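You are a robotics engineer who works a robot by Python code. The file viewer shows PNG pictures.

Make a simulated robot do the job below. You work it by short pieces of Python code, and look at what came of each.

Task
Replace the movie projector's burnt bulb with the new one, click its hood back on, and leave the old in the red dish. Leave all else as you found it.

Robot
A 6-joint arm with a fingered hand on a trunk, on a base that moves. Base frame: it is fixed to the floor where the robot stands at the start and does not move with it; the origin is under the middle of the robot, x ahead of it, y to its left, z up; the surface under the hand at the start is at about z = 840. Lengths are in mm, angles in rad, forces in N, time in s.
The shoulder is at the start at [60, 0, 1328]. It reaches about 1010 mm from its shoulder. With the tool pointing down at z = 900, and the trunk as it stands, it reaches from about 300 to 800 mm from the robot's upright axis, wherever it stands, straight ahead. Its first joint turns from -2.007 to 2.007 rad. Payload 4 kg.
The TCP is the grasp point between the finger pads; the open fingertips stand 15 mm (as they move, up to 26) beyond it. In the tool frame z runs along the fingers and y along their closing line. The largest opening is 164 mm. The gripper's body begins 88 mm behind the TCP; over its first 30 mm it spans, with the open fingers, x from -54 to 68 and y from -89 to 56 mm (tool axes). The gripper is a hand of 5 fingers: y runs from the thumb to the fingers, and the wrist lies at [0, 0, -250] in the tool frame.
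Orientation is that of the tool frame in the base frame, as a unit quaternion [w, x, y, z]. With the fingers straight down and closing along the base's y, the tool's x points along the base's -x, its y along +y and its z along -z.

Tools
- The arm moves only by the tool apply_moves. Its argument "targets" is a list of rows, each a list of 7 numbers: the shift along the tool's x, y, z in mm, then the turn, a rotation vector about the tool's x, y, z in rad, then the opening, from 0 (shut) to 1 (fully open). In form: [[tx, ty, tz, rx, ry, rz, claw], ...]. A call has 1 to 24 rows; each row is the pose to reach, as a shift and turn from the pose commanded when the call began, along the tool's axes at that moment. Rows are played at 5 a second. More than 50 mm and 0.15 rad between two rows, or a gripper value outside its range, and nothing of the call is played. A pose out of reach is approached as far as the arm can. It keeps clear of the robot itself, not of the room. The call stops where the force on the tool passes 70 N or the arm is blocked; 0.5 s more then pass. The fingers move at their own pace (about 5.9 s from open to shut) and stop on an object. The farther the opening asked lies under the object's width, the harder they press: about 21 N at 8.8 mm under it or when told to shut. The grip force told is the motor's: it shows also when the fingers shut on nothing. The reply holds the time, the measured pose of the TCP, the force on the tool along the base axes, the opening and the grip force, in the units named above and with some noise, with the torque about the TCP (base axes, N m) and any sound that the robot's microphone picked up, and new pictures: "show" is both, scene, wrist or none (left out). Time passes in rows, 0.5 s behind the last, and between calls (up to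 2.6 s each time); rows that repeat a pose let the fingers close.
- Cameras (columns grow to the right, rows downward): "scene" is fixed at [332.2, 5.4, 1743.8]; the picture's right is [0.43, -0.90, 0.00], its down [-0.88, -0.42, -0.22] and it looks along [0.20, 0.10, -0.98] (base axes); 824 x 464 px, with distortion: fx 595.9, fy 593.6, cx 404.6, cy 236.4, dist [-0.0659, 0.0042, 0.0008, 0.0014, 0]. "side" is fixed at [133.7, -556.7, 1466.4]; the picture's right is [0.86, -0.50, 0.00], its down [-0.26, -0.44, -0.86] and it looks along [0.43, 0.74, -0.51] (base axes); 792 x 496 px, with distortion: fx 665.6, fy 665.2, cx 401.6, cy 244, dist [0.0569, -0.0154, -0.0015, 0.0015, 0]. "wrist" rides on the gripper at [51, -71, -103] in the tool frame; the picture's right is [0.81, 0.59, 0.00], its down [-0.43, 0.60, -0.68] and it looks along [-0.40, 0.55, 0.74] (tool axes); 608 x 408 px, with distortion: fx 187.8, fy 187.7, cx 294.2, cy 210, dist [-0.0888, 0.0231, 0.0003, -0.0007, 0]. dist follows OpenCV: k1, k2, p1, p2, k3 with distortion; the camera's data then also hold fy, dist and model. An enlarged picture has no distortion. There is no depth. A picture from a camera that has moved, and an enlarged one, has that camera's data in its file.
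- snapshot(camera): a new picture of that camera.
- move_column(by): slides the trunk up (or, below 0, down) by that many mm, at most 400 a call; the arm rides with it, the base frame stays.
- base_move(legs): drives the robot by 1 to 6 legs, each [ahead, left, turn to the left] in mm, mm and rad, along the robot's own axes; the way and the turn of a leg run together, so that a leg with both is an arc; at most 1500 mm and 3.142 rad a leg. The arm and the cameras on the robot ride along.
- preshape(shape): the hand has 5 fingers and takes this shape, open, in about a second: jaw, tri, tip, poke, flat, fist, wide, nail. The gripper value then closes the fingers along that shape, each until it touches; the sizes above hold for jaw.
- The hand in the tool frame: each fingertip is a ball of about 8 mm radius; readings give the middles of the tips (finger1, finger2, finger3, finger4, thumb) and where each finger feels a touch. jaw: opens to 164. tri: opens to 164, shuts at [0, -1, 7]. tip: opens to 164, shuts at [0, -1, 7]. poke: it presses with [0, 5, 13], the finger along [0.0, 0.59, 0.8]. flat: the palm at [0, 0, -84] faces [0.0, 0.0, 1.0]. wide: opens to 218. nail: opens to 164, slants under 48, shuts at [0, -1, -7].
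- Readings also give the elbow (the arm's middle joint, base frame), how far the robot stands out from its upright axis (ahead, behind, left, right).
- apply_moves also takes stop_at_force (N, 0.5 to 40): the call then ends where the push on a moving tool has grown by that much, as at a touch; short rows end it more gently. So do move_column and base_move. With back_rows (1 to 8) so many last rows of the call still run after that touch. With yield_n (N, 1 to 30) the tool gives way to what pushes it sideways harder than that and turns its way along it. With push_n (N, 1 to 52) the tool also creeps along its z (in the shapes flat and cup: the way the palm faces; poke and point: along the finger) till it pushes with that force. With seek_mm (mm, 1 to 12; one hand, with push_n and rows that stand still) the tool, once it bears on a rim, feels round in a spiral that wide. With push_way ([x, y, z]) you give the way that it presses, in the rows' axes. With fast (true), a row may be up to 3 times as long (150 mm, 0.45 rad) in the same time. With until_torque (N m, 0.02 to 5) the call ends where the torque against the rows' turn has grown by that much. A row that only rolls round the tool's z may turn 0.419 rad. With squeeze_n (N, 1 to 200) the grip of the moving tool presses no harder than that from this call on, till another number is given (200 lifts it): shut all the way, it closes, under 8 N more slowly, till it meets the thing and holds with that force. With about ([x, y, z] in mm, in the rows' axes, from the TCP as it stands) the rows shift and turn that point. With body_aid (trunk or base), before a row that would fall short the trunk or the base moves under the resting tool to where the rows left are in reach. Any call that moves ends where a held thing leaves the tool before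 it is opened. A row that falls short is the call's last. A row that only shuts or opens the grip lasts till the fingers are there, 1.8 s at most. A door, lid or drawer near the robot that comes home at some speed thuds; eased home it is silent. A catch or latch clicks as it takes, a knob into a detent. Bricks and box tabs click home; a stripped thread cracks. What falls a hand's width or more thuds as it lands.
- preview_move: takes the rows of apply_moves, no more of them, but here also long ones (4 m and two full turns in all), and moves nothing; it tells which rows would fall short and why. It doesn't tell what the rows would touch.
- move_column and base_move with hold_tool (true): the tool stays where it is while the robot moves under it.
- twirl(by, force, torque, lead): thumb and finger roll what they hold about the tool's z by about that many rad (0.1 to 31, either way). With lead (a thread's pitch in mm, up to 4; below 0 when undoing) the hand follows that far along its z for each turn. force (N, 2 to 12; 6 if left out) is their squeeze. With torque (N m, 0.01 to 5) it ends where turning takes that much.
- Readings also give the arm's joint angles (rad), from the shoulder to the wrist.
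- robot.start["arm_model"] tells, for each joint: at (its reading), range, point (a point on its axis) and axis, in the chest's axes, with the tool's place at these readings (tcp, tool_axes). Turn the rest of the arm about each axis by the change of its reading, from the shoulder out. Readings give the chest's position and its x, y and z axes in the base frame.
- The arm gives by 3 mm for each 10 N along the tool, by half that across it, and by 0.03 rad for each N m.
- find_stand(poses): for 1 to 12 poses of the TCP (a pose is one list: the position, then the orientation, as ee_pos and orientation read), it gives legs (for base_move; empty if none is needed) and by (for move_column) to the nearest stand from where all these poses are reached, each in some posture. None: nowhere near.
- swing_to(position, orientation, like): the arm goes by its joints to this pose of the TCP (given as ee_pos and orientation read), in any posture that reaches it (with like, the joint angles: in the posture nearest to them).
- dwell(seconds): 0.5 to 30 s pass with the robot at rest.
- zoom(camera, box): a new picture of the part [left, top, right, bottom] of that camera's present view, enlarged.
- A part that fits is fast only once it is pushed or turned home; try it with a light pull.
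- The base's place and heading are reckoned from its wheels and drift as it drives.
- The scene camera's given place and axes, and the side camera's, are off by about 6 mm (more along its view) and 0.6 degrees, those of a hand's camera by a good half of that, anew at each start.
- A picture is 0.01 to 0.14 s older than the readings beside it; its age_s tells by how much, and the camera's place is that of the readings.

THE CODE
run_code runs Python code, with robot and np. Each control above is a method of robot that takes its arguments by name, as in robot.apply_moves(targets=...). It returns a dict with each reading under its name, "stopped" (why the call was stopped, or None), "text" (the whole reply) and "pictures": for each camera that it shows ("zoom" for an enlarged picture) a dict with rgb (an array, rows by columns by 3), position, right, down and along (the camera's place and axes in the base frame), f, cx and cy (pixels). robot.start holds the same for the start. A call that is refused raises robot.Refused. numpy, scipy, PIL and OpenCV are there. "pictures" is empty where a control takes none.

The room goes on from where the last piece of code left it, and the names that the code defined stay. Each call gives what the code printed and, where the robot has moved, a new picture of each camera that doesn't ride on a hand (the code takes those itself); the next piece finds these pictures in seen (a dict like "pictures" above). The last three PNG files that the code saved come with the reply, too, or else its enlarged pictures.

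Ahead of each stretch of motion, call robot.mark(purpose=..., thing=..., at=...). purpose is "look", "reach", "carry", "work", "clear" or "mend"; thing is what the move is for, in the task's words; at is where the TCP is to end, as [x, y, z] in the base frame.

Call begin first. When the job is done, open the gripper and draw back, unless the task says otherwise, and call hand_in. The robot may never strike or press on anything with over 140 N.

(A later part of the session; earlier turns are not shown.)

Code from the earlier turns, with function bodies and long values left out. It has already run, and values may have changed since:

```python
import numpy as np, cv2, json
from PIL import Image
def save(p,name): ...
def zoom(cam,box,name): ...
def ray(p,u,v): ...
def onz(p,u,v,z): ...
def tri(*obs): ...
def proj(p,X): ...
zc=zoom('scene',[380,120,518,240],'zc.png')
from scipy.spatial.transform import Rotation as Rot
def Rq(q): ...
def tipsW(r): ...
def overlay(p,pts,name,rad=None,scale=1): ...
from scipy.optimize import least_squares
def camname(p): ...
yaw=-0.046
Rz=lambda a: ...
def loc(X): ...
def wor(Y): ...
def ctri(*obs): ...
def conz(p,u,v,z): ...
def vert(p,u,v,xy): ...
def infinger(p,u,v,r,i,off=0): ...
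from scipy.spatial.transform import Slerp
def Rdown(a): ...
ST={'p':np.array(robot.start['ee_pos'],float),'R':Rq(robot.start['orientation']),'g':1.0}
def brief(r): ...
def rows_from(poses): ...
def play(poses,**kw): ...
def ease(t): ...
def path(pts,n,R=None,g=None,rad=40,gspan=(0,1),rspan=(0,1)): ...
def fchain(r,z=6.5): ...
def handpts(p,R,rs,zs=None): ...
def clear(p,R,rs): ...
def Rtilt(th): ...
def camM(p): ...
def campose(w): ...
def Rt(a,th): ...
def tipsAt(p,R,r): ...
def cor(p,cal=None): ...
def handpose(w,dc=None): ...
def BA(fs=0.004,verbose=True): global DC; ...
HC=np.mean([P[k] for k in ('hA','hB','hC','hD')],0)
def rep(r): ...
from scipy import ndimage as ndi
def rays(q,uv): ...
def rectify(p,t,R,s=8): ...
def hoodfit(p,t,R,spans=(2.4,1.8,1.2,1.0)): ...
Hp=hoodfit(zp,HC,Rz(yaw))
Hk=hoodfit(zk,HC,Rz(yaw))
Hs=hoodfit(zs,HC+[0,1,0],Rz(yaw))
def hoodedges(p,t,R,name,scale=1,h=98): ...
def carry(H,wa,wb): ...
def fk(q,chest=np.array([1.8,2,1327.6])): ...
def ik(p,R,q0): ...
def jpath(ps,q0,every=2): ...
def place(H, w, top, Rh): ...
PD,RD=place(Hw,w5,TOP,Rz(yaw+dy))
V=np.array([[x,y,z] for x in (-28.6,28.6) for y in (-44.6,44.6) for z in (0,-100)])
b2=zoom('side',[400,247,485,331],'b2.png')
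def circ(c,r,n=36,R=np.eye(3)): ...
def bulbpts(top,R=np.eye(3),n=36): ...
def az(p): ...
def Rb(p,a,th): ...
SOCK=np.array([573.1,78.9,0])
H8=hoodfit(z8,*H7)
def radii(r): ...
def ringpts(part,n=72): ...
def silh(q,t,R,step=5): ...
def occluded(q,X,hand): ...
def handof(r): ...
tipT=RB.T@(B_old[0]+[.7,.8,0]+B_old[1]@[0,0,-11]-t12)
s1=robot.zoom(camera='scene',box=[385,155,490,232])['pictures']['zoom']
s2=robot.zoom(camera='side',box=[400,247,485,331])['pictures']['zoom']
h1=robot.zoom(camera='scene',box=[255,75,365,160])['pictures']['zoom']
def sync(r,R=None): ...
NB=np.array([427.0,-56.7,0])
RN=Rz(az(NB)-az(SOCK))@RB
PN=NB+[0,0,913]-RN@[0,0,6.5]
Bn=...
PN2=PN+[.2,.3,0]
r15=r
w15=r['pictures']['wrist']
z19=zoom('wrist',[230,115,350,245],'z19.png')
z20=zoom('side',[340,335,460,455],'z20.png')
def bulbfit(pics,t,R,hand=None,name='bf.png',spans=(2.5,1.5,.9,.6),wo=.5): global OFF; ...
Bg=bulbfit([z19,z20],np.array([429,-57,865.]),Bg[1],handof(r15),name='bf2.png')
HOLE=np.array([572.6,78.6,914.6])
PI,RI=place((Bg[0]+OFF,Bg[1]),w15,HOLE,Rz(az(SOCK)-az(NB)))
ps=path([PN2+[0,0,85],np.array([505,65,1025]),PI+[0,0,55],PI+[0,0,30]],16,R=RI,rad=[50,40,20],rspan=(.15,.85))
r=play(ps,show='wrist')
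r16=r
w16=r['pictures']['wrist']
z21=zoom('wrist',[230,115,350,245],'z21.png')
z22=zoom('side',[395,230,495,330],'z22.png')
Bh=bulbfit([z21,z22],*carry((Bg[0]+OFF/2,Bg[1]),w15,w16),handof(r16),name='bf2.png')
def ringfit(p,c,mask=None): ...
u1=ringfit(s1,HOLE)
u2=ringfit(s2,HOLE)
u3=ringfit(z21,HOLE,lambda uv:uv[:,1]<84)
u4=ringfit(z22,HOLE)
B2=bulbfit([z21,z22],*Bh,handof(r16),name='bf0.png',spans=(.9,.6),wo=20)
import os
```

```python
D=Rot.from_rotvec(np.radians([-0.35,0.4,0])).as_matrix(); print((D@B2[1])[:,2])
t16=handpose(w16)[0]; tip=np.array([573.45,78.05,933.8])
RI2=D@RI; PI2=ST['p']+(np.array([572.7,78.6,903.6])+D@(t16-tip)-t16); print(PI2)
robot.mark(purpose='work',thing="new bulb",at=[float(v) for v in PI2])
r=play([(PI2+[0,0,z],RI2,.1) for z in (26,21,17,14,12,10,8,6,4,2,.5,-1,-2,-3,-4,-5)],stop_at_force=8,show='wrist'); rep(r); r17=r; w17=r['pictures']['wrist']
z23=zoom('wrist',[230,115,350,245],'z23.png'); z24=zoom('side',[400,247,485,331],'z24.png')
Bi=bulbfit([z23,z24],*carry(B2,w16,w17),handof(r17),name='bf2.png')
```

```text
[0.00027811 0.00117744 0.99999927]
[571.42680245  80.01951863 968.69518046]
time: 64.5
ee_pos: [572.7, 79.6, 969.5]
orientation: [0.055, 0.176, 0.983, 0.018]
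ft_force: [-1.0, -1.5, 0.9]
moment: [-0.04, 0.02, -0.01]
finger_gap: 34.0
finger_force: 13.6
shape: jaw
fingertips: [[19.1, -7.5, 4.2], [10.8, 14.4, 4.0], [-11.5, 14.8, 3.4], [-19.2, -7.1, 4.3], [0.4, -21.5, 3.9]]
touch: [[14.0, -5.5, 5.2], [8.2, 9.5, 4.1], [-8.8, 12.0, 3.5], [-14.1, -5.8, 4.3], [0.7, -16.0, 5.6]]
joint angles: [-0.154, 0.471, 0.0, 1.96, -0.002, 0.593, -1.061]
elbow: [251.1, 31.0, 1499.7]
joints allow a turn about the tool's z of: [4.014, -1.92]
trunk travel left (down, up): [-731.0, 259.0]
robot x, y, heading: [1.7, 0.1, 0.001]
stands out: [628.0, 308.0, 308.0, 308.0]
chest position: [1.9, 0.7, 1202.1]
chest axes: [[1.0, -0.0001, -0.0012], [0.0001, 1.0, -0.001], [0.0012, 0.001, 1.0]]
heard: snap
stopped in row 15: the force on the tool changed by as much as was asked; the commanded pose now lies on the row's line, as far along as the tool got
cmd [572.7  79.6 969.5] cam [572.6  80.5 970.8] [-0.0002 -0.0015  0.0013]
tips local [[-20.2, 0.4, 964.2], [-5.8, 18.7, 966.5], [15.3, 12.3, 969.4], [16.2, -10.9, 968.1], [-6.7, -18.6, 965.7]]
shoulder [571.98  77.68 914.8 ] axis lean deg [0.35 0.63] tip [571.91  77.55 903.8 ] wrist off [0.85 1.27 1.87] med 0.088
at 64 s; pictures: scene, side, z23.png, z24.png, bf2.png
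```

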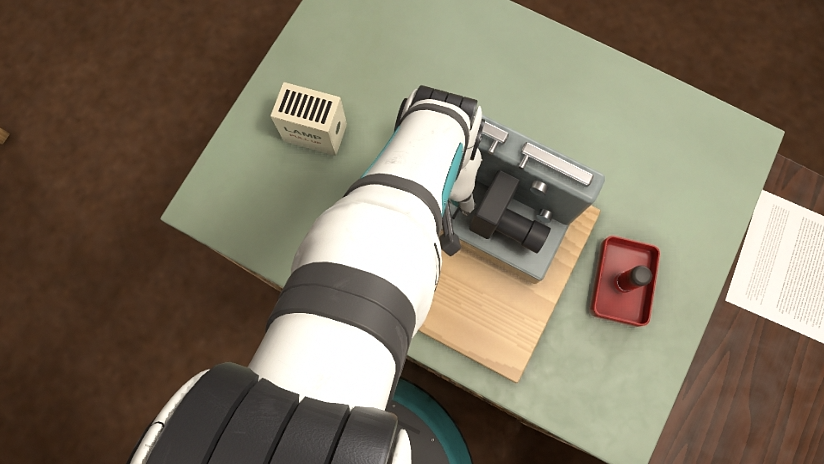

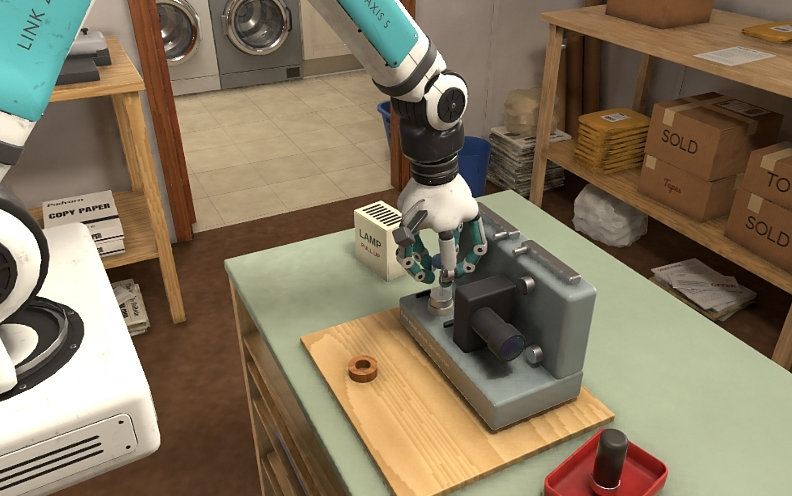

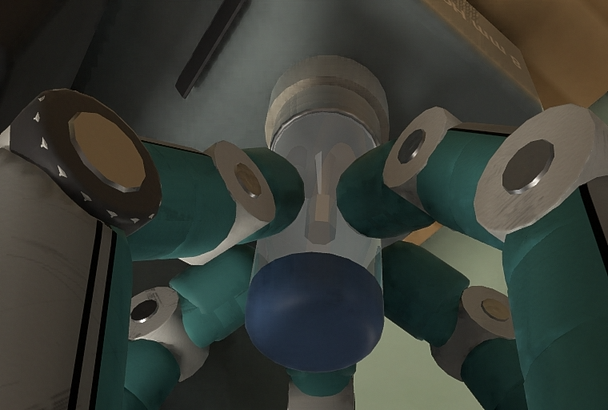

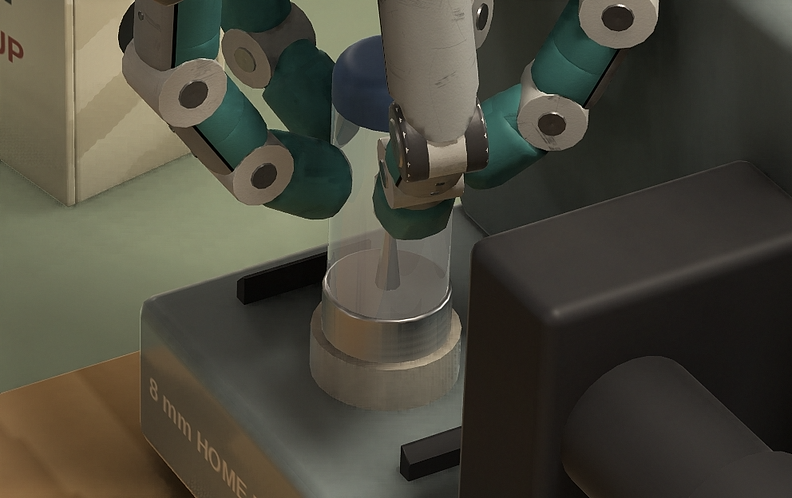

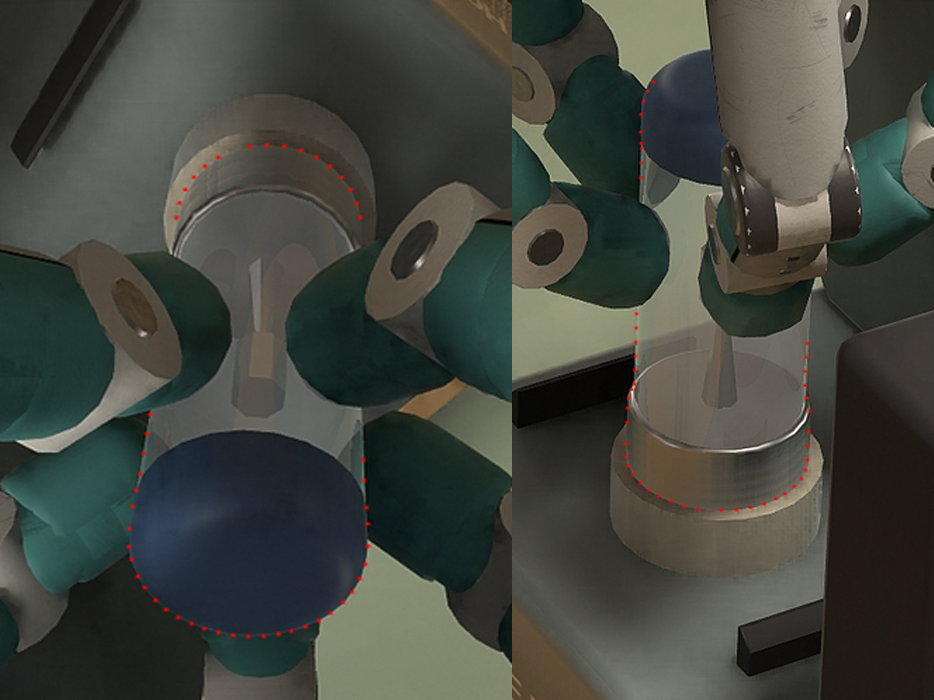

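```python
sync(r17,RI2); p0=ST['p'].copy()
robot.mark(purpose='work',thing="new bulb",at=[float(v) for v in p0+[0,0,1.2]])
r=play([(p0+[0,0,z],RI2,.1) for z in (.4,.8,1.2,1.2,1.2)],stop_at_force=3,show='wrist'); rep(r); r18=r
z25=zoom('side',[400,247,485,331],'z25.png')
def shift(a,b,box):
    x0,y0,x1,y1=box; A=np.asarray(a['rgb']).astype(np.float32).mean(2)[y0:y1,x0:x1]; B=np.asarray(b['rgb']).astype(np.float32).mean(2)[y0:y1,x0:x1]
    cc,W=cv2.findTransformECC(A,B,np.eye(2,3,dtype=np.float32),cv2.MOTION_TRANSLATION,(3,100,1e-5)); return round(cc,3),W[:,2].round(2)
print('bulb base shift px',shift(z24,z25,(335,250,440,335)))
```

```text
time: 65.8
ee_pos: [572.7, 79.6, 969.6]
orientation: [0.056, 0.175, 0.983, 0.019]
ft_force: [-0.7, -2.2, 0.0]
moment: [-0.06, 0.02, 0.0]
finger_gap: 34.1
finger_force: 14.3
shape: jaw
fingertips: [[18.3, -7.1, 4.8], [10.8, 14.4, 4.0], [-11.5, 14.8, 3.4], [-19.2, -7.1, 4.3], [0.4, -21.5, 3.9]]
touch: [[13.3, -5.7, 5.3], [7.4, 10.1, 4.3], [-8.2, 9.4, 3.9], [-14.5, -5.8, 4.2], [-0.1, -16.2, 5.5]]
joint angles: [-0.154, 0.469, 0.0, 1.96, -0.002, 0.592, -1.061]
elbow: [251.1, 31.0, 1499.7]
joints allow a turn about the tool's z of: [4.014, -1.92]
trunk travel left (down, up): [-731.0, 259.0]
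robot x, y, heading: [1.7, 0.1, 0.001]
stands out: [628.0, 308.0, 308.0, 308.0]
chest position: [2.1, 0.6, 1202.2]
chest axes: [[1.0, -0.0001, -0.0014], [0.0001, 1.0, -0.0009], [0.0014, 0.0009, 1.0]]
stopped in row 4: the force on the tool changed by as much as was asked; the commanded pose now lies on the row's line, as far along as the tool got
cmd [572.7  79.6 969.6] cam [572.6  80.6 970.9] [-0.0017  0.0006 -0.0007]
tips local [[-19.3, 0.6, 963.8], [-5.8, 18.8, 966.6], [15.3, 12.4, 969.5], [16.2, -10.7, 968.2], [-6.7, -18.5, 965.8]]
bulb base shift px (0.997, array([-0.07, -0.04], dtype=float32))
at 66 s; pictures: scene, side, z25.png
```

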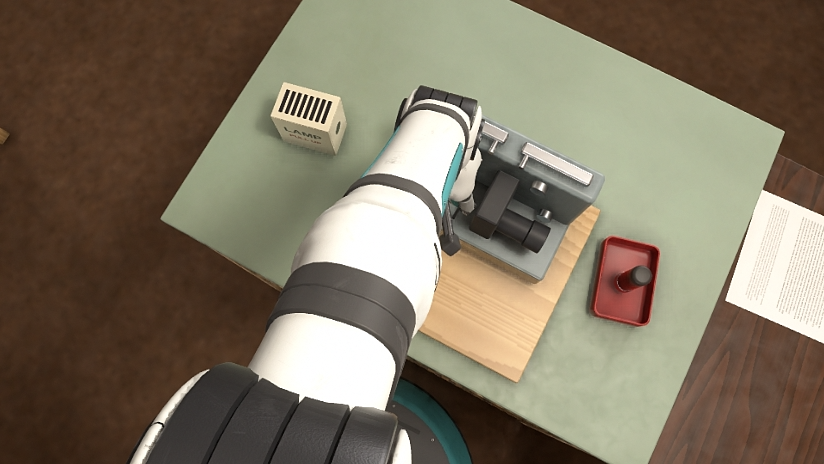

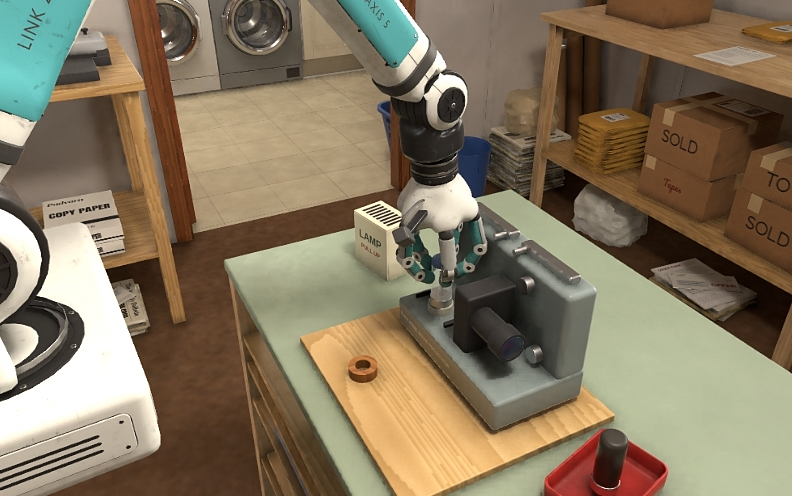

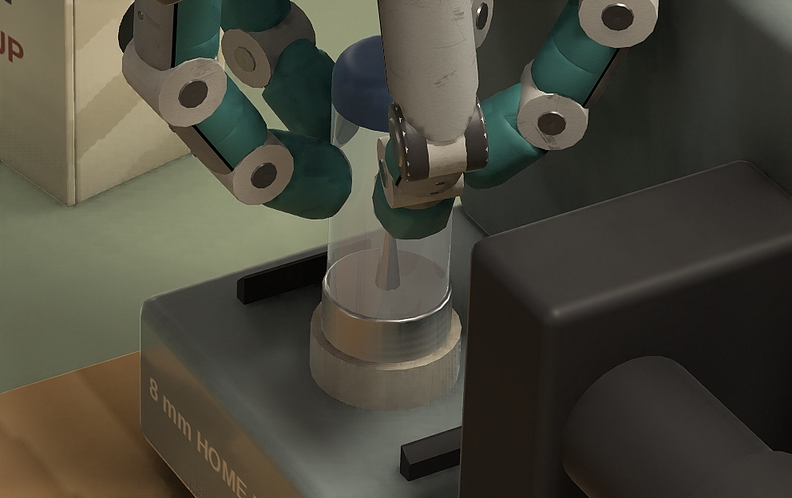

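```python
sync(r18,RI2); p0=ST['p'].copy()
robot.mark(purpose='clear',thing="new bulb",at=[float(v) for v in p0+[-10,20,105]])
r=play([(p0+[0,0,-.3],RI2,38.5/164)]+[(p0+[-1,-.5,-.3],RI2,38.5/164)]*0+[(p0+[0,0,-.3],RI2,38.5/164)],show='wrist'); rep(r); print(radii(r)); r19=r
z26=zoom('side',[400,247,485,331],'z26.png'); print(shift(z24,z26,(335,270,440,335)))
z27=zoom('wrist',[230,115,350,245],'z27.png')
```

```text
time: 66.8
ee_pos: [572.9, 80.0, 969.7]
orientation: [0.056, 0.176, 0.983, 0.018]
ft_force: [-0.7, -0.9, -0.5]
moment: [-0.02, 0.05, -0.04]
finger_gap: 38.2
finger_force: 0.0
shape: jaw
fingertips: [[19.9, -7.1, 4.8], [11.7, 16.9, 4.1], [-13.3, 17.3, 4.0], [-21.3, -8.5, 4.6], [0.2, -22.8, 4.8]]
touch: [[13.6, -6.3, 5.2], -, -, [-14.7, -6.4, 4.0], [0.4, -15.3, 4.3]]
joint angles: [-0.154, 0.469, 0.0, 1.96, -0.002, 0.592, -1.063]
elbow: [251.1, 31.0, 1499.7]
joints allow a turn about the tool's z of: [4.014, -1.92]
trunk travel left (down, up): [-731.0, 259.0]
robot x, y, heading: [1.7, 0.1, 0.001]
stands out: [630.0, 308.0, 308.0, 308.0]
chest position: [2.1, 0.8, 1202.1]
chest axes: [[1.0, 0.0, -0.0014], [0.0, 1.0, -0.001], [0.0014, 0.001, 1.0]]
cmd [572.7  80.3 970.2] cam [572.8  81.  971. ] [ 0.0019 -0.0014 -0.0021]
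tips local [[-20.7, 1.5, 963.7], [-5.8, 21.8, 966.6], [18.0, 14.6, 969.3], [17.9, -12.4, 968.1], [-6.7, -19.4, 964.9]]
[21.1 20.6 21.8 22.9 22.8]
(0.983, array([ 0.13, -0.05], dtype=float32))
at 67 s; pictures: scene, side, z26.png, z27.png
```

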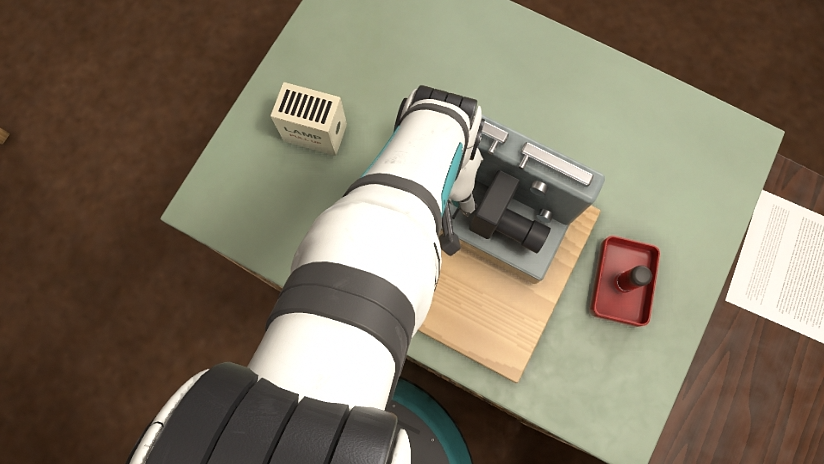

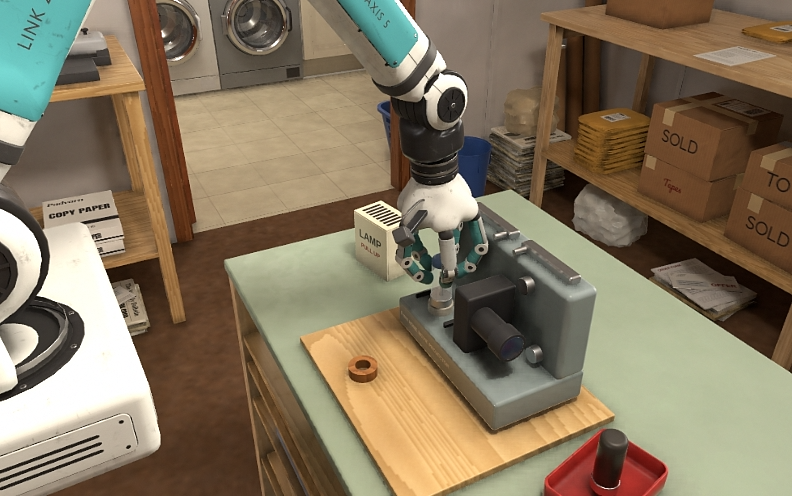

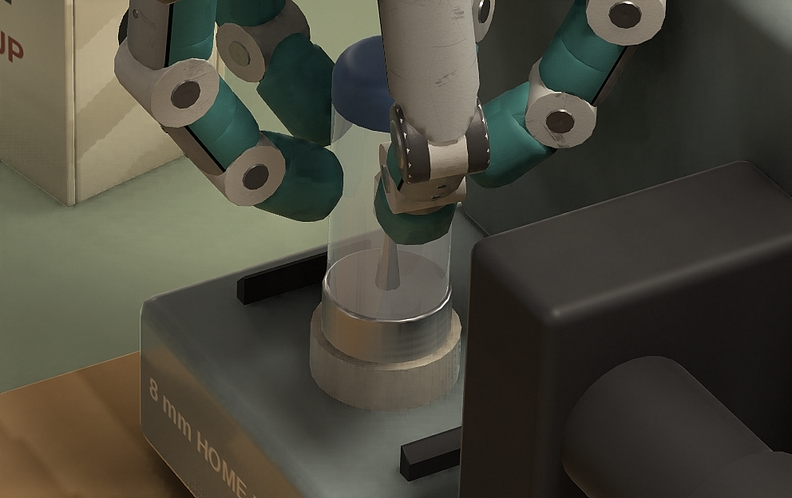

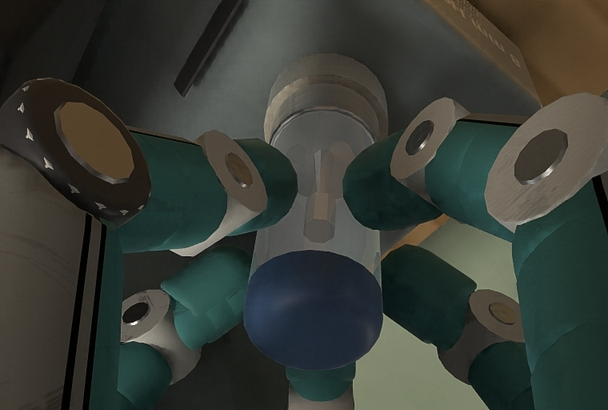

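```python
p1=ST['p']+[-.5,-.8,0]
r=play([(ST['p'],RI2,43/164),(p1,RI2,43/164)],show='wrist'); rep(r); print(radii(r))
if 'touch' not in r and radii(r).min()>24.5:
    tg=np.array([565,175,1075.])
    Rm=Slerp([0,1],Rot.from_matrix([RI2,RD]))(.45).as_matrix()
    ps=path([p1+[0,0,95],tg],12,R=Rm,g=75/164,rad=45,rspan=(.35,1),gspan=(.5,1))
    print([min(clear(p,R,[g*82+8]*5).values()) for p,R,g in ps],[loc(p).round().tolist() for p,R,g in ps])
    r=play(ps,show='wrist'); rep(r); r20=r
    z28=zoom('side',[400,247,485,331],'z28.png'); print(shift(z24,z28,(335,270,440,335)),shift(b2,z28,(325,318,445,365)))
```

```text
time: 67.8
ee_pos: [571.8, 80.3, 968.6]
orientation: [0.057, 0.176, 0.983, 0.018]
ft_force: [-2.1, -0.1, 0.2]
moment: [0.01, -0.12, -0.1]
finger_gap: 42.6
finger_force: 0.0
shape: jaw
fingertips: [[22.8, -7.8, 5.0], [14.3, 19.1, 3.9], [-14.1, 18.5, 4.3], [-24.3, -9.1, 5.3], [-0.5, -24.9, 4.4]]
touch: [-, -, -, [-62.7, -14.7, -38.0], -]
joint angles: [-0.152, 0.468, 0.0, 1.963, -0.002, 0.588, -1.063]
elbow: [253.2, 28.9, 1500.9]
joints allow a turn about the tool's z of: [4.014, -1.92]
trunk travel left (down, up): [-731.0, 259.0]
robot x, y, heading: [1.7, 0.1, 0.001]
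stands out: [630.0, 308.0, 308.0, 308.0]
chest position: [1.9, 0.9, 1202.1]
chest axes: [[1.0, 0.0, -0.0013], [0.0, 1.0, -0.0011], [0.0013, 0.0011, 1.0]]
cmd [572.2  79.5 970.2] cam [571.7  78.4 971. ] [ 0.0015 -0.0014 -0.0031]
tips local [[-24.5, -0.8, 963.3], [-8.5, 22.2, 966.7], [18.2, 13.0, 969.3], [19.7, -16.4, 967.8], [-7.7, -24.2, 965.3]]
[24.1 23.9 23.3 25.9 24.9]
at 68 s; pictures: scene, side
```

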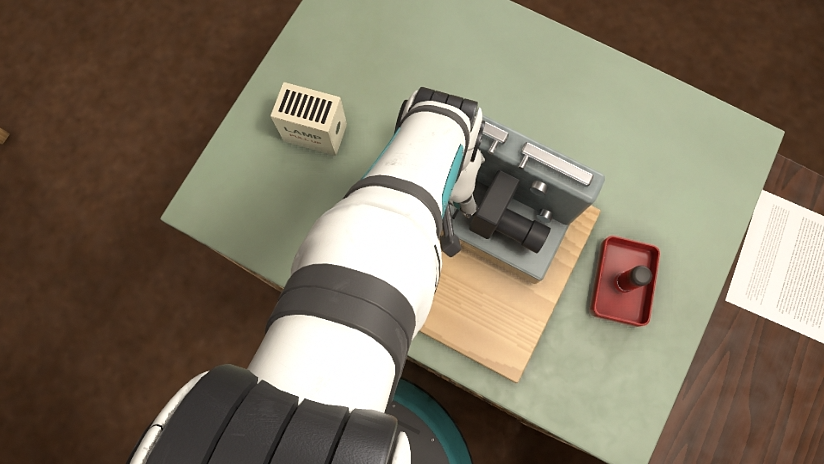

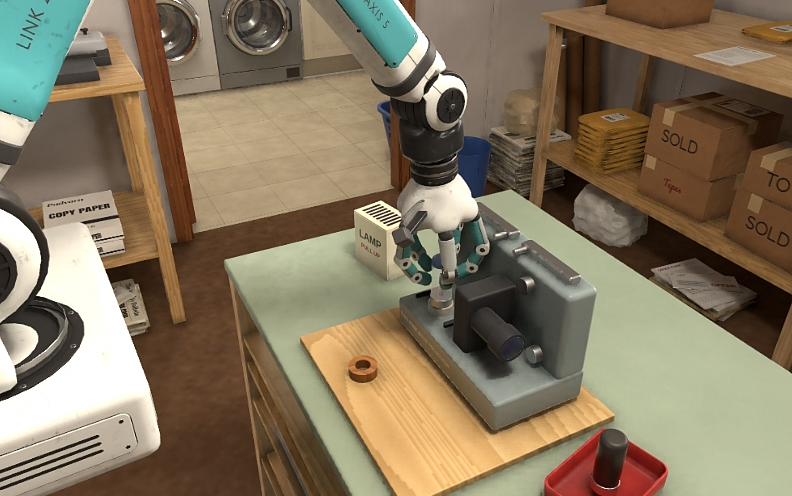

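```python
RI3=Rz(yaw)@Rot.from_euler('y',-np.radians(3.2)).as_matrix()@Rz(-yaw)@RI2
p1=ST['p']+RI2@[0,0,4.5]-RI3@[0,0,4.5]+[.7,.6,0]
Rmid=Slerp([0,1],Rot.from_matrix([RI2,RI3]))(.6).as_matrix()
g=43/164
ps=[(.4*ST['p']+.6*p1+[0,0,.5],Rmid,g)]+[(p1+[0,0,z],RI3,g) for z in (2,6,11,16,21,26,31,36)]
robot.mark(purpose='clear',thing="new bulb",at=[float(v) for v in ps[-1][0]])
r=play(ps,stop_at_force=4,show='wrist'); rep(r); print(radii(r))
if not r['stopped'] and 'heard' not in r['text']:
    tg=np.array([565,175,1075.])
    Rm=Slerp([0,1],Rot.from_matrix([RI3,RD]))(.45).as_matrix()
    ps=path([p1+[-6,0,100],tg],10,R=Rm,g=75/164,rad=45,rspan=(.3,1),gspan=(.4,1))
    cl=[min(clear(p,R,[g*82+8]*5).values()) for p,R,g in ps]; print(cl)
    robot.mark(purpose='reach',thing="projector's hood",at=[float(v) for v in PD])
    r=play(ps,show='wrist'); rep(r); r20=r
z28=zoom('side',[400,247,485,331],'z28.png'); print(shift(z24,z28,(335,270,440,335)),shift(b2,z28,(325,318,445,365)))
```

```text
time: 70.1
ee_pos: [571.9, 79.6, 1005.0]
orientation: [0.083, 0.177, 0.981, 0.021]
ft_force: [-0.1, 0.2, -0.1]
moment: [-0.01, -0.02, 0.03]
finger_gap: 43.3
finger_force: 0.1
shape: jaw
fingertips: [[28.3, -9.4, 5.8], [16.1, 24.3, 7.5], [-17.3, 23.5, 7.2], [-26.8, -9.4, 6.1], [0.6, -29.3, 6.5]]
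joint angles: [-0.159, 0.375, 0.0, 1.998, -0.023, 0.597, -1.037]
elbow: [222.2, 27.4, 1515.7]
joints allow a turn about the tool's z of: [4.014, -1.92]
trunk travel left (down, up): [-731.0, 259.0]
robot x, y, heading: [1.7, 0.1, 0.001]
stands out: [630.0, 308.0, 308.0, 308.0]
chest position: [1.9, 0.9, 1202.1]
chest axes: [[1.0, 0.0, -0.0013], [0.0, 1.0, -0.0011], [0.0013, 0.0011, 1.0]]
cmd [ 572.6   80.1 1006.1] cam [ 570.2   79.4 1006.6] [ 0.0019  0.0012 -0.0059]
tips local [[-31.1, 0.3, 995.9], [-9.3, 28.6, 998.5], [21.8, 17.6, 1003.9], [20.7, -16.7, 1004.0], [-10.9, -27.2, 998.0]]
[29.8 29.1 29.2 28.4 29.3]
[7.4, 11.1, 18.5, 32.0, 40.4, 42.0, 43.1, 47.7, 52.5, 54.5]
time: 72.5
ee_pos: [565.2, 172.0, 1073.5]
orientation: [0.109, -0.013, 0.994, 0.005]
ft_force: [-0.6, 0.1, -0.2]
moment: [0.02, -0.02, -0.03]
finger_gap: 74.7
finger_force: 0.1
shape: jaw
fingertips: [[43.6, -13.7, 5.8], [27.0, 36.8, 7.9], [-27.1, 37.2, 6.3], [-42.4, -13.3, 6.3], [-0.7, -45.0, 6.8]]
joint angles: [-0.358, 0.278, 0.0, 1.939, -0.094, 0.716, -1.175]
elbow: [185.1, 49.1, 1532.1]
joints allow a turn about the tool's z of: [4.189, -1.745]
trunk travel left (down, up): [-731.0, 259.0]
robot x, y, heading: [1.7, 0.1, 0.001]
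stands out: [636.0, 308.0, 308.0, 308.0]
chest position: [1.9, 1.2, 1202.1]
chest axes: [[1.0, 0.0, -0.0012], [0.0, 1.0, -0.0015], [0.0012, 0.0015, 1.0]]
cmd [ 565.  175. 1075.] cam [ 563.6  173.6 1073.8] [-0.0026  0.0027 -0.0002]
tips local [[-53.9, 77.7, 1058.6], [-40.9, 129.2, 1060.6], [11.4, 133.3, 1073.8], [30.0, 84.0, 1076.6], [-8.2, 49.5, 1066.9]]
(0.845, array([-0.2 ,  0.05], dtype=float32)) (0.982, array([ 0.02, -0.27], dtype=float32))
at 72 s; pictures: scene, side, z28.png
```

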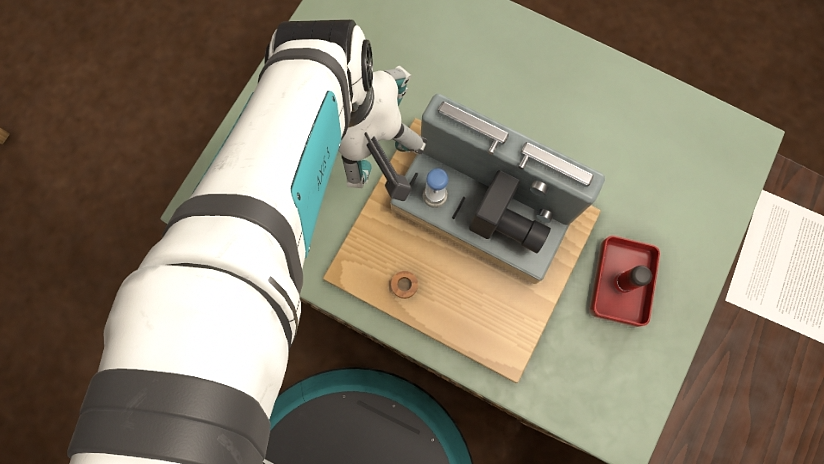

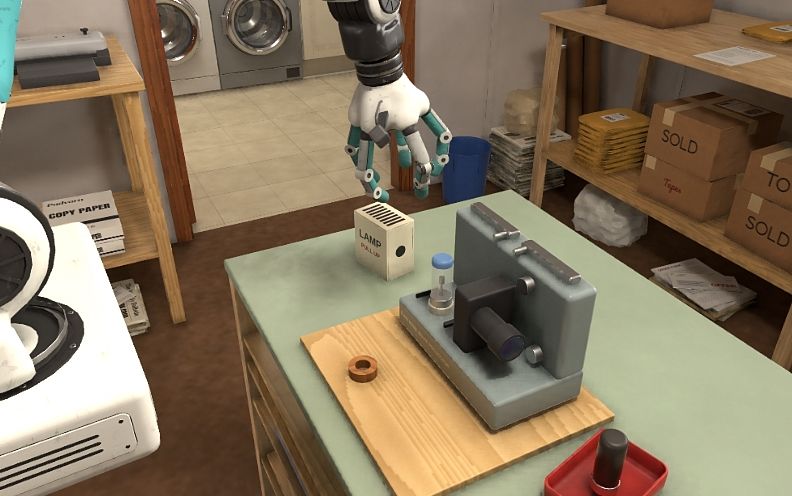

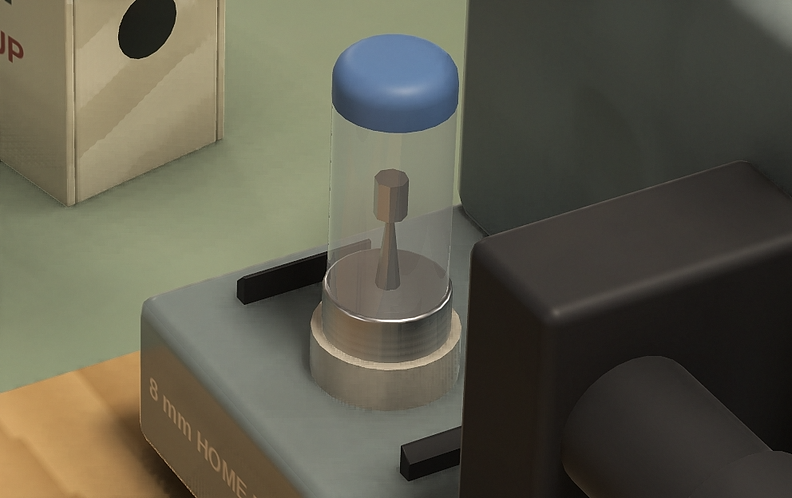

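```python
Hh=hoodfit(h1,*H8)
yh=yaw+np.radians(11.45)
RG2=Rz(yh)@Rot.from_euler('y',-np.radians(21)).as_matrix()@Rdown(np.radians(108))
t=tipsAt(np.zeros(3),RG2,55.2); GOFF=Rz(yh)@[18.5,0,-11]-(t[2]+t[4])/2
PG2=H8[0]+GOFF
sync(r20,ST['R'])
robot.mark(purpose='reach',thing="projector's hood",at=[float(v) for v in PG2])
r=robot.preshape(shape='tri'); print(r['fingertips'],r['stopped']); ST['g']=1.
ps=path([PG2+[0,0,125],PG2+[0,0,42]],13,R=RG2,g=106/164,rad=60,rspan=(0,.85),gspan=(0,.75))
cl=[min(clear(p,R,[119,g*82+8,g*82+8,119,g*82+8]).values()) for p,R,g in ps]; print(cl)
r=play(ps,show='wrist'); rep(r); r21=r; w21=r['pictures']['wrist']
z29=zoom('wrist',[180,80,440,300],'z29.png'); H21=hoodfit(z29,*H8)
```

```text
hood top [605.57 305.57 940.46] rot deg [-0.31 -0.46 11.34] bottom [606.39 305.09 842.47] rms 0.12 336
[[104.6, -34.9, -5.1], [52.1, 70.8, 7.9], [-52.5, 70.5, 6.3], [-105.7, -34.8, -4.8], [-0.4, -87.7, 7.9]] None
[58.9, 54.7, 48.7, 42.3, 45.4, 60.5, 79.7, 91.5, 98.9, 101.7, 99.9, 99.5, 99.5]
time: 76.6
ee_pos: [607.3, 308.0, 969.9]
orientation: [0.181, -0.226, 0.957, -0.014]
ft_force: [-0.1, -0.8, 0.8]
moment: [0.01, -0.03, -0.01]
finger_gap: 105.9
finger_force: 0.1
shape: tri
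fingertips: [[113.7, -36.8, -10.8], [36.0, 49.1, 6.3], [-36.3, 49.1, 6.4], [-112.4, -35.3, -10.8], [0.0, -60.8, 7.0]]
joint angles: [-0.567, 0.611, 0.0, 1.763, -0.333, 0.45, -1.187]
elbow: [260.2, 127.9, 1471.7]
joints allow a turn about the tool's z of: [4.189, -1.745]
trunk travel left (down, up): [-731.0, 259.0]
robot x, y, heading: [1.7, 0.1, 0.001]
stands out: [725.0, 308.0, 393.0, 308.0]
chest position: [2.1, 2.5, 1202.6]
chest axes: [[1.0, 0.0, -0.0015], [0.0, 1.0, -0.002], [0.0015, 0.002, 1.0]]
cmd [605.9 306.8 970.2] cam [608.  307.5 971.7] [ 0.0007  0.0029 -0.0069]
tips local [[-54.5, 143.1, 947.3], [-25.4, 256.5, 948.3], [33.4, 290.8, 972.7], [128.6, 251.5, 1023.7], [55.3, 177.1, 971.8]]
hood top [607.07 305.55 941.06] rot deg [-0.19 -0.31 11.12] bottom [607.62 305.25 843.06] rms 0.1 336
at 77 s; pictures: scene, side, z29.png
```

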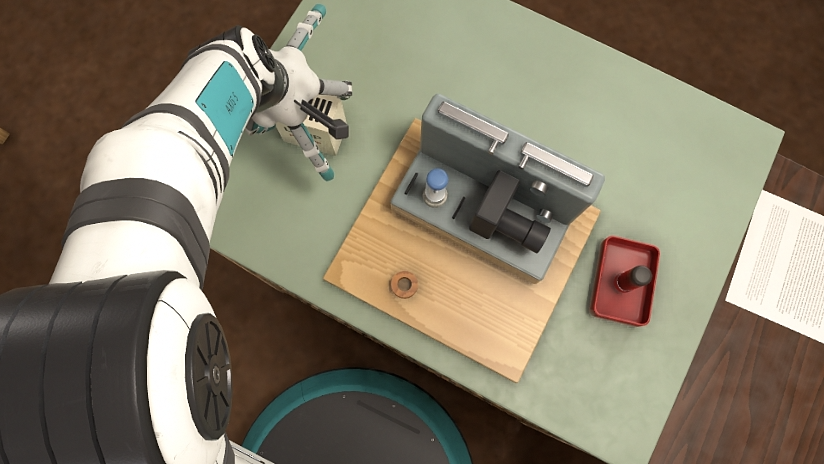

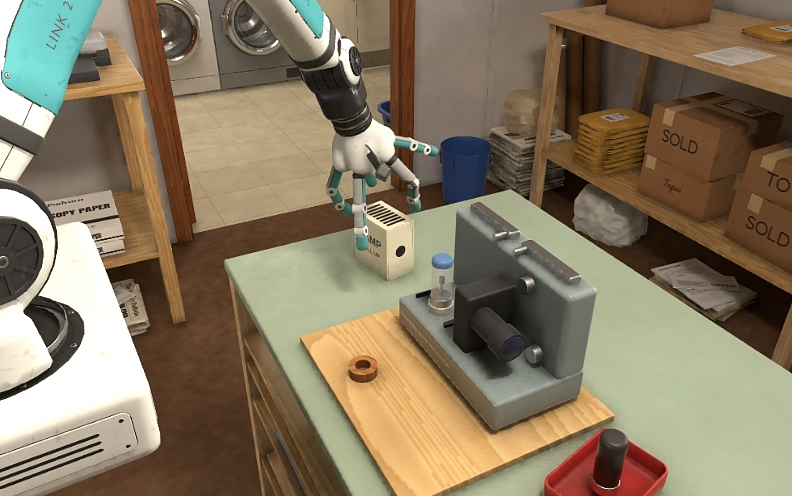

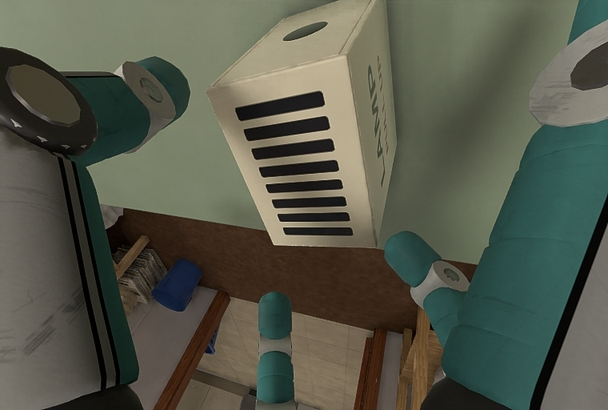

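```python
ST['p']=handpose(w21)[0]; PG2=H21[0]+GOFF
r=play(path([PG2],6)+[(PG2,RG2,g/164) for g in (100,95,90,85,82)],show='wrist',squeeze_n=14); rep(r); r22=r; w22=r['pictures']['wrist']
z30=zoom('wrist',[180,120,440,320],'z30.png'); H22=hoodfit(z30,H21[0]+[0,1,1],H21[1],spans=(2.6,2.4,1.8,1.2,1))
z31=zoom('side',[310,150,470,300],'z31.png')
t,R=handpose(w22); print('tips in hood',((t+np.array(r['fingertips'])@R.T-H22[0])@H22[1]).round(1))
```

```text
time: 80.0
ee_pos: [607.0, 305.7, 929.7]
orientation: [0.18, -0.226, 0.957, -0.014]
ft_force: [-0.2, -0.5, -0.2]
mean force: [-0.04, -0.23, -0.08]
moment: [0.0, 0.08, 0.05]
finger_gap: 88.2
finger_force: 13.9
shape: tri
fingertips: [[95.4, -30.9, 3.2], [29.5, 40.2, 6.3], [-30.8, 44.4, 5.7], [-96.0, -30.8, 2.3], [0.3, -51.8, 6.1]]
touch: [-, [25.2, 39.0, 9.7], [-29.9, 39.0, 6.2], -, [-2.6, -46.9, 6.0]]
joint angles: [-0.564, 0.686, 0.0, 1.765, -0.389, 0.38, -1.129]
elbow: [270.7, 134.9, 1453.1]
joints allow a turn about the tool's z of: [4.014, -1.92]
trunk travel left (down, up): [-731.0, 259.0]
robot x, y, heading: [1.7, 0.1, 0.001]
stands out: [713.0, 308.0, 389.0, 308.0]
chest position: [2.1, 2.5, 1202.6]
chest axes: [[1.0, 0.0, -0.0015], [0.0, 1.0, -0.002], [0.0015, 0.002, 1.0]]
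cmd [607.3 305.6 930. ] cam [606.  306.3 929.7] [ 0.0015  0.0049 -0.0041]
tips local [[-39.4, 156.5, 897.8], [-18.0, 250.4, 909.5], [28.8, 282.7, 930.0], [115.8, 247.5, 963.2], [48.7, 183.6, 929.4]]
hood top [610.63 309.42 939.95] rot deg [-0.04 -0.58 11.11] bottom [611.62 309.4  841.96] rms 0.3 249
tips in hood [[-80.2 -61.3 -41.5]
 [-41.   26.8 -30. ]
 [ 11.3  49.4 -10. ]
 [ 90.3  -2.   22.4]
 [ 11.8 -51.7 -10.7]]
at 80 s; pictures: scene, side, z30.png, z31.png
```

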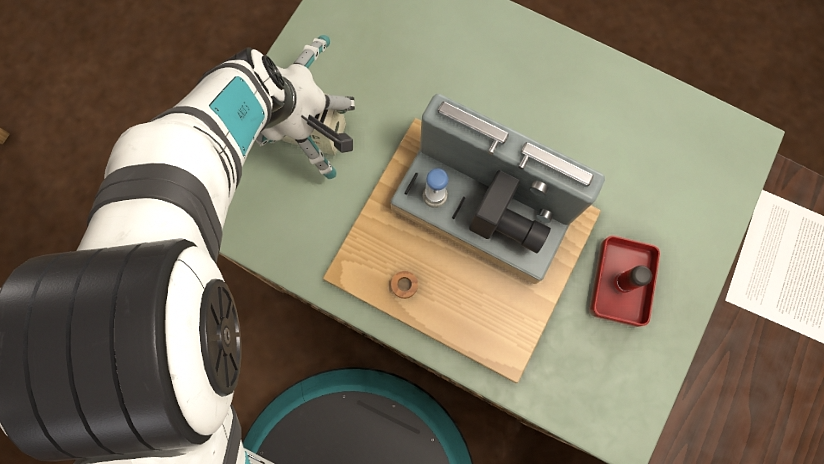

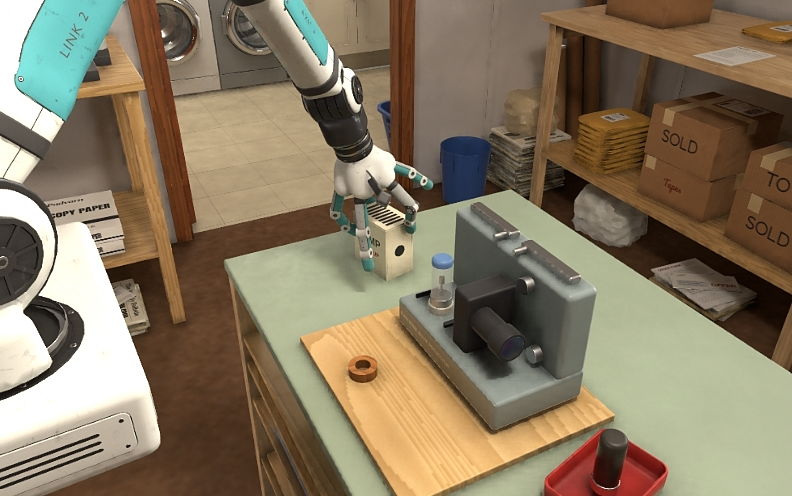

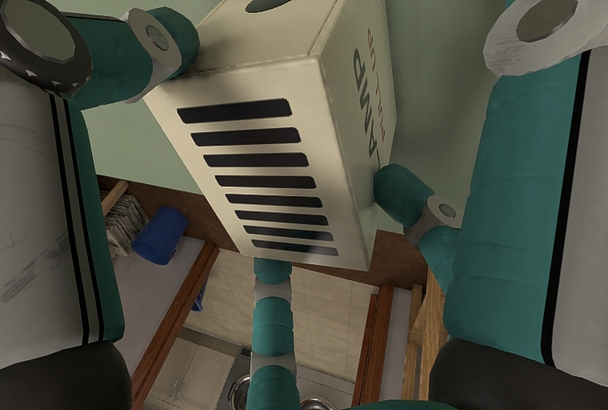

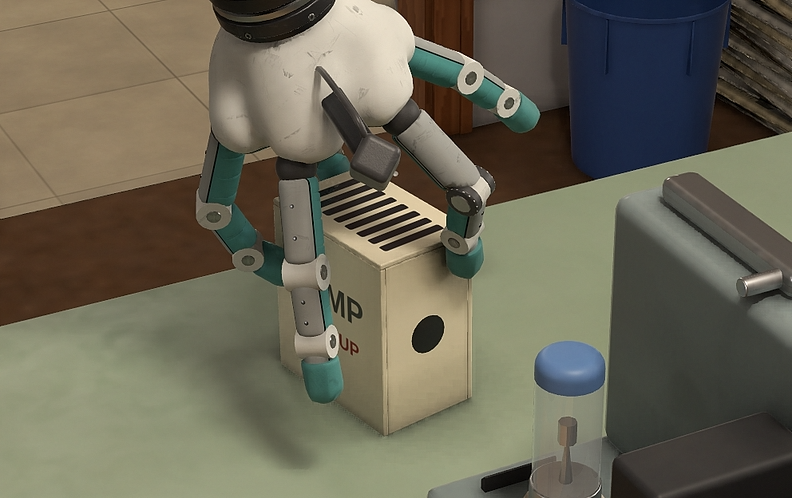

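```python
H22=hoodfit(z30,H22[0]+H22[1]@[-6,0,0],H22[1])
t,R=handpose(w22); print('tips in hood',((t+np.array(r22['fingertips'])@R.T-H22[0])@H22[1]).round(1))
Hc0=hoodfit(zc,HC,Rz(yaw))
SEAT=np.mean([Hp[0],Hk[0],Hs[0]],0); RSEAT=Rot.from_matrix([Hp[1],Hs[1]]).mean().as_matrix(); print(SEAT)
PS,RS=place(H22,w22,SEAT,RSEAT); print(PS)
ps=path([PG2+[-6,0,178],np.array([574,200,1108]),PS+[0,0,115],PS+[0,0,100]],20,R=RS,rad=[90,45,14],rspan=(.1,.6))
Vt=(H22[0]+V@H22[1].T-t)@ST['R']
for p,R,g in ps[6:]:
    L=np.array([loc(v) for v in p+Vt@R.T]); print(L[:,0].max(),L[:,1].min(),L[:,2].min(),end=' | ')
if abs(((t+np.array(r22['fingertips'][1])@handpose(w22)[1].T-H22[0])@H22[1])[0]+35)<2.5:
    robot.mark(purpose='carry',thing="projector's hood",at=[float(v) for v in PS])
    r=play(ps,show='wrist'); rep(r); r23=r; w23=r['pictures']['wrist']
    z32=zoom('wrist',[180,120,440,320],'z32.png'); H23=hoodfit(z32,*carry(H22,w22,w23))
    z33=zoom('side',[385,150,525,335],'z33.png'); hoodedges(z33,*H23,'z33.png',2,h=100)
```

```text
hood top [604.86 308.36 940.09] rot deg [-0.18 -0.65 11.07] bottom [605.98 308.1  842.1 ] rms 0.11 336
tips in hood [[-74.3 -61.  -41.7]
 [-35.2  27.  -30.1]
 [ 17.2  49.6 -10.1]
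 [ 96.2  -1.8  22.1]
 [ 17.7 -51.5 -11.1]]
hood top [ 572.77   78.83 1002.26] rot deg [-0.23 -0.75 -0.13] bottom [574.03  78.37 904.26] rms 0.09 336
[ 573.12158687   78.99059114 1001.94070004]
[573.74798062  76.77628212 991.50807277]
52.5 181.6 951.0 | 49.3 177.3 978.2 | 44.5 165.0 1003.4 | 37.9 140.9 1017.3 | 31.2 112.6 1018.2 | 27.3 83.9 1018.1 | 25.7 56.3 1017.9 | 26.1 30.4 1017.6 | 27.1 6.9 1017.3 | 28.0 -13.7 1017.1 | 28.8 -30.7 1016.9 | 29.3 -42.2 1012.2 | 29.4 -44.8 1004.5 | 29.4 -44.9 1001.7 | time: 84.3
ee_pos: [573.4, 77.2, 1090.2]
orientation: [0.178, -0.133, 0.975, -0.03]
ft_force: [0.5, 0.2, -1.9]
moment: [-0.01, -0.02, -0.02]
finger_gap: 87.6
finger_force: 13.5
shape: tri
fingertips: [[89.7, -28.7, 4.6], [29.4, 39.5, 6.6], [-32.2, 43.8, 7.1], [-90.8, -30.3, 5.4], [-0.1, -51.0, 6.2]]
touch: [-, [22.9, 37.5, 8.3], [-31.2, 38.9, 7.7], -, [-1.6, -45.8, 6.0]]
joint angles: [-0.185, 0.145, 0.0, 2.098, -0.148, 0.548, -1.543]
elbow: [145.7, 13.3, 1544.9]
joints allow a turn about the tool's z of: [4.538, -1.396]
trunk travel left (down, up): [-731.0, 259.0]
robot x, y, heading: [1.7, 0.1, 0.001]
stands out: [675.0, 308.0, 308.0, 308.0]
chest position: [1.7, 1.8, 1203.4]
chest axes: [[1.0, 0.0, -0.0011], [0.0, 1.0, -0.0011], [0.0011, 0.0011, 1.0]]
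cmd [ 573.7   76.8 1091.5] cam [ 572.3   77.3 1091.6] [ 0.0013 -0.0026 -0.0009]
tips local [[-70.3, -56.7, 1060.1], [-35.8, 26.9, 1071.3], [17.9, 50.0, 1091.2], [90.9, -2.3, 1120.5], [16.6, -50.1, 1091.3]]
hood top [ 571.56   80.36 1101.56] rot deg [-0.08 -2.22 -0.89] bottom [ 575.34   80.03 1003.63] rms 0.11 336
at 84 s; pictures: scene, side, z32.png, z33.png
```

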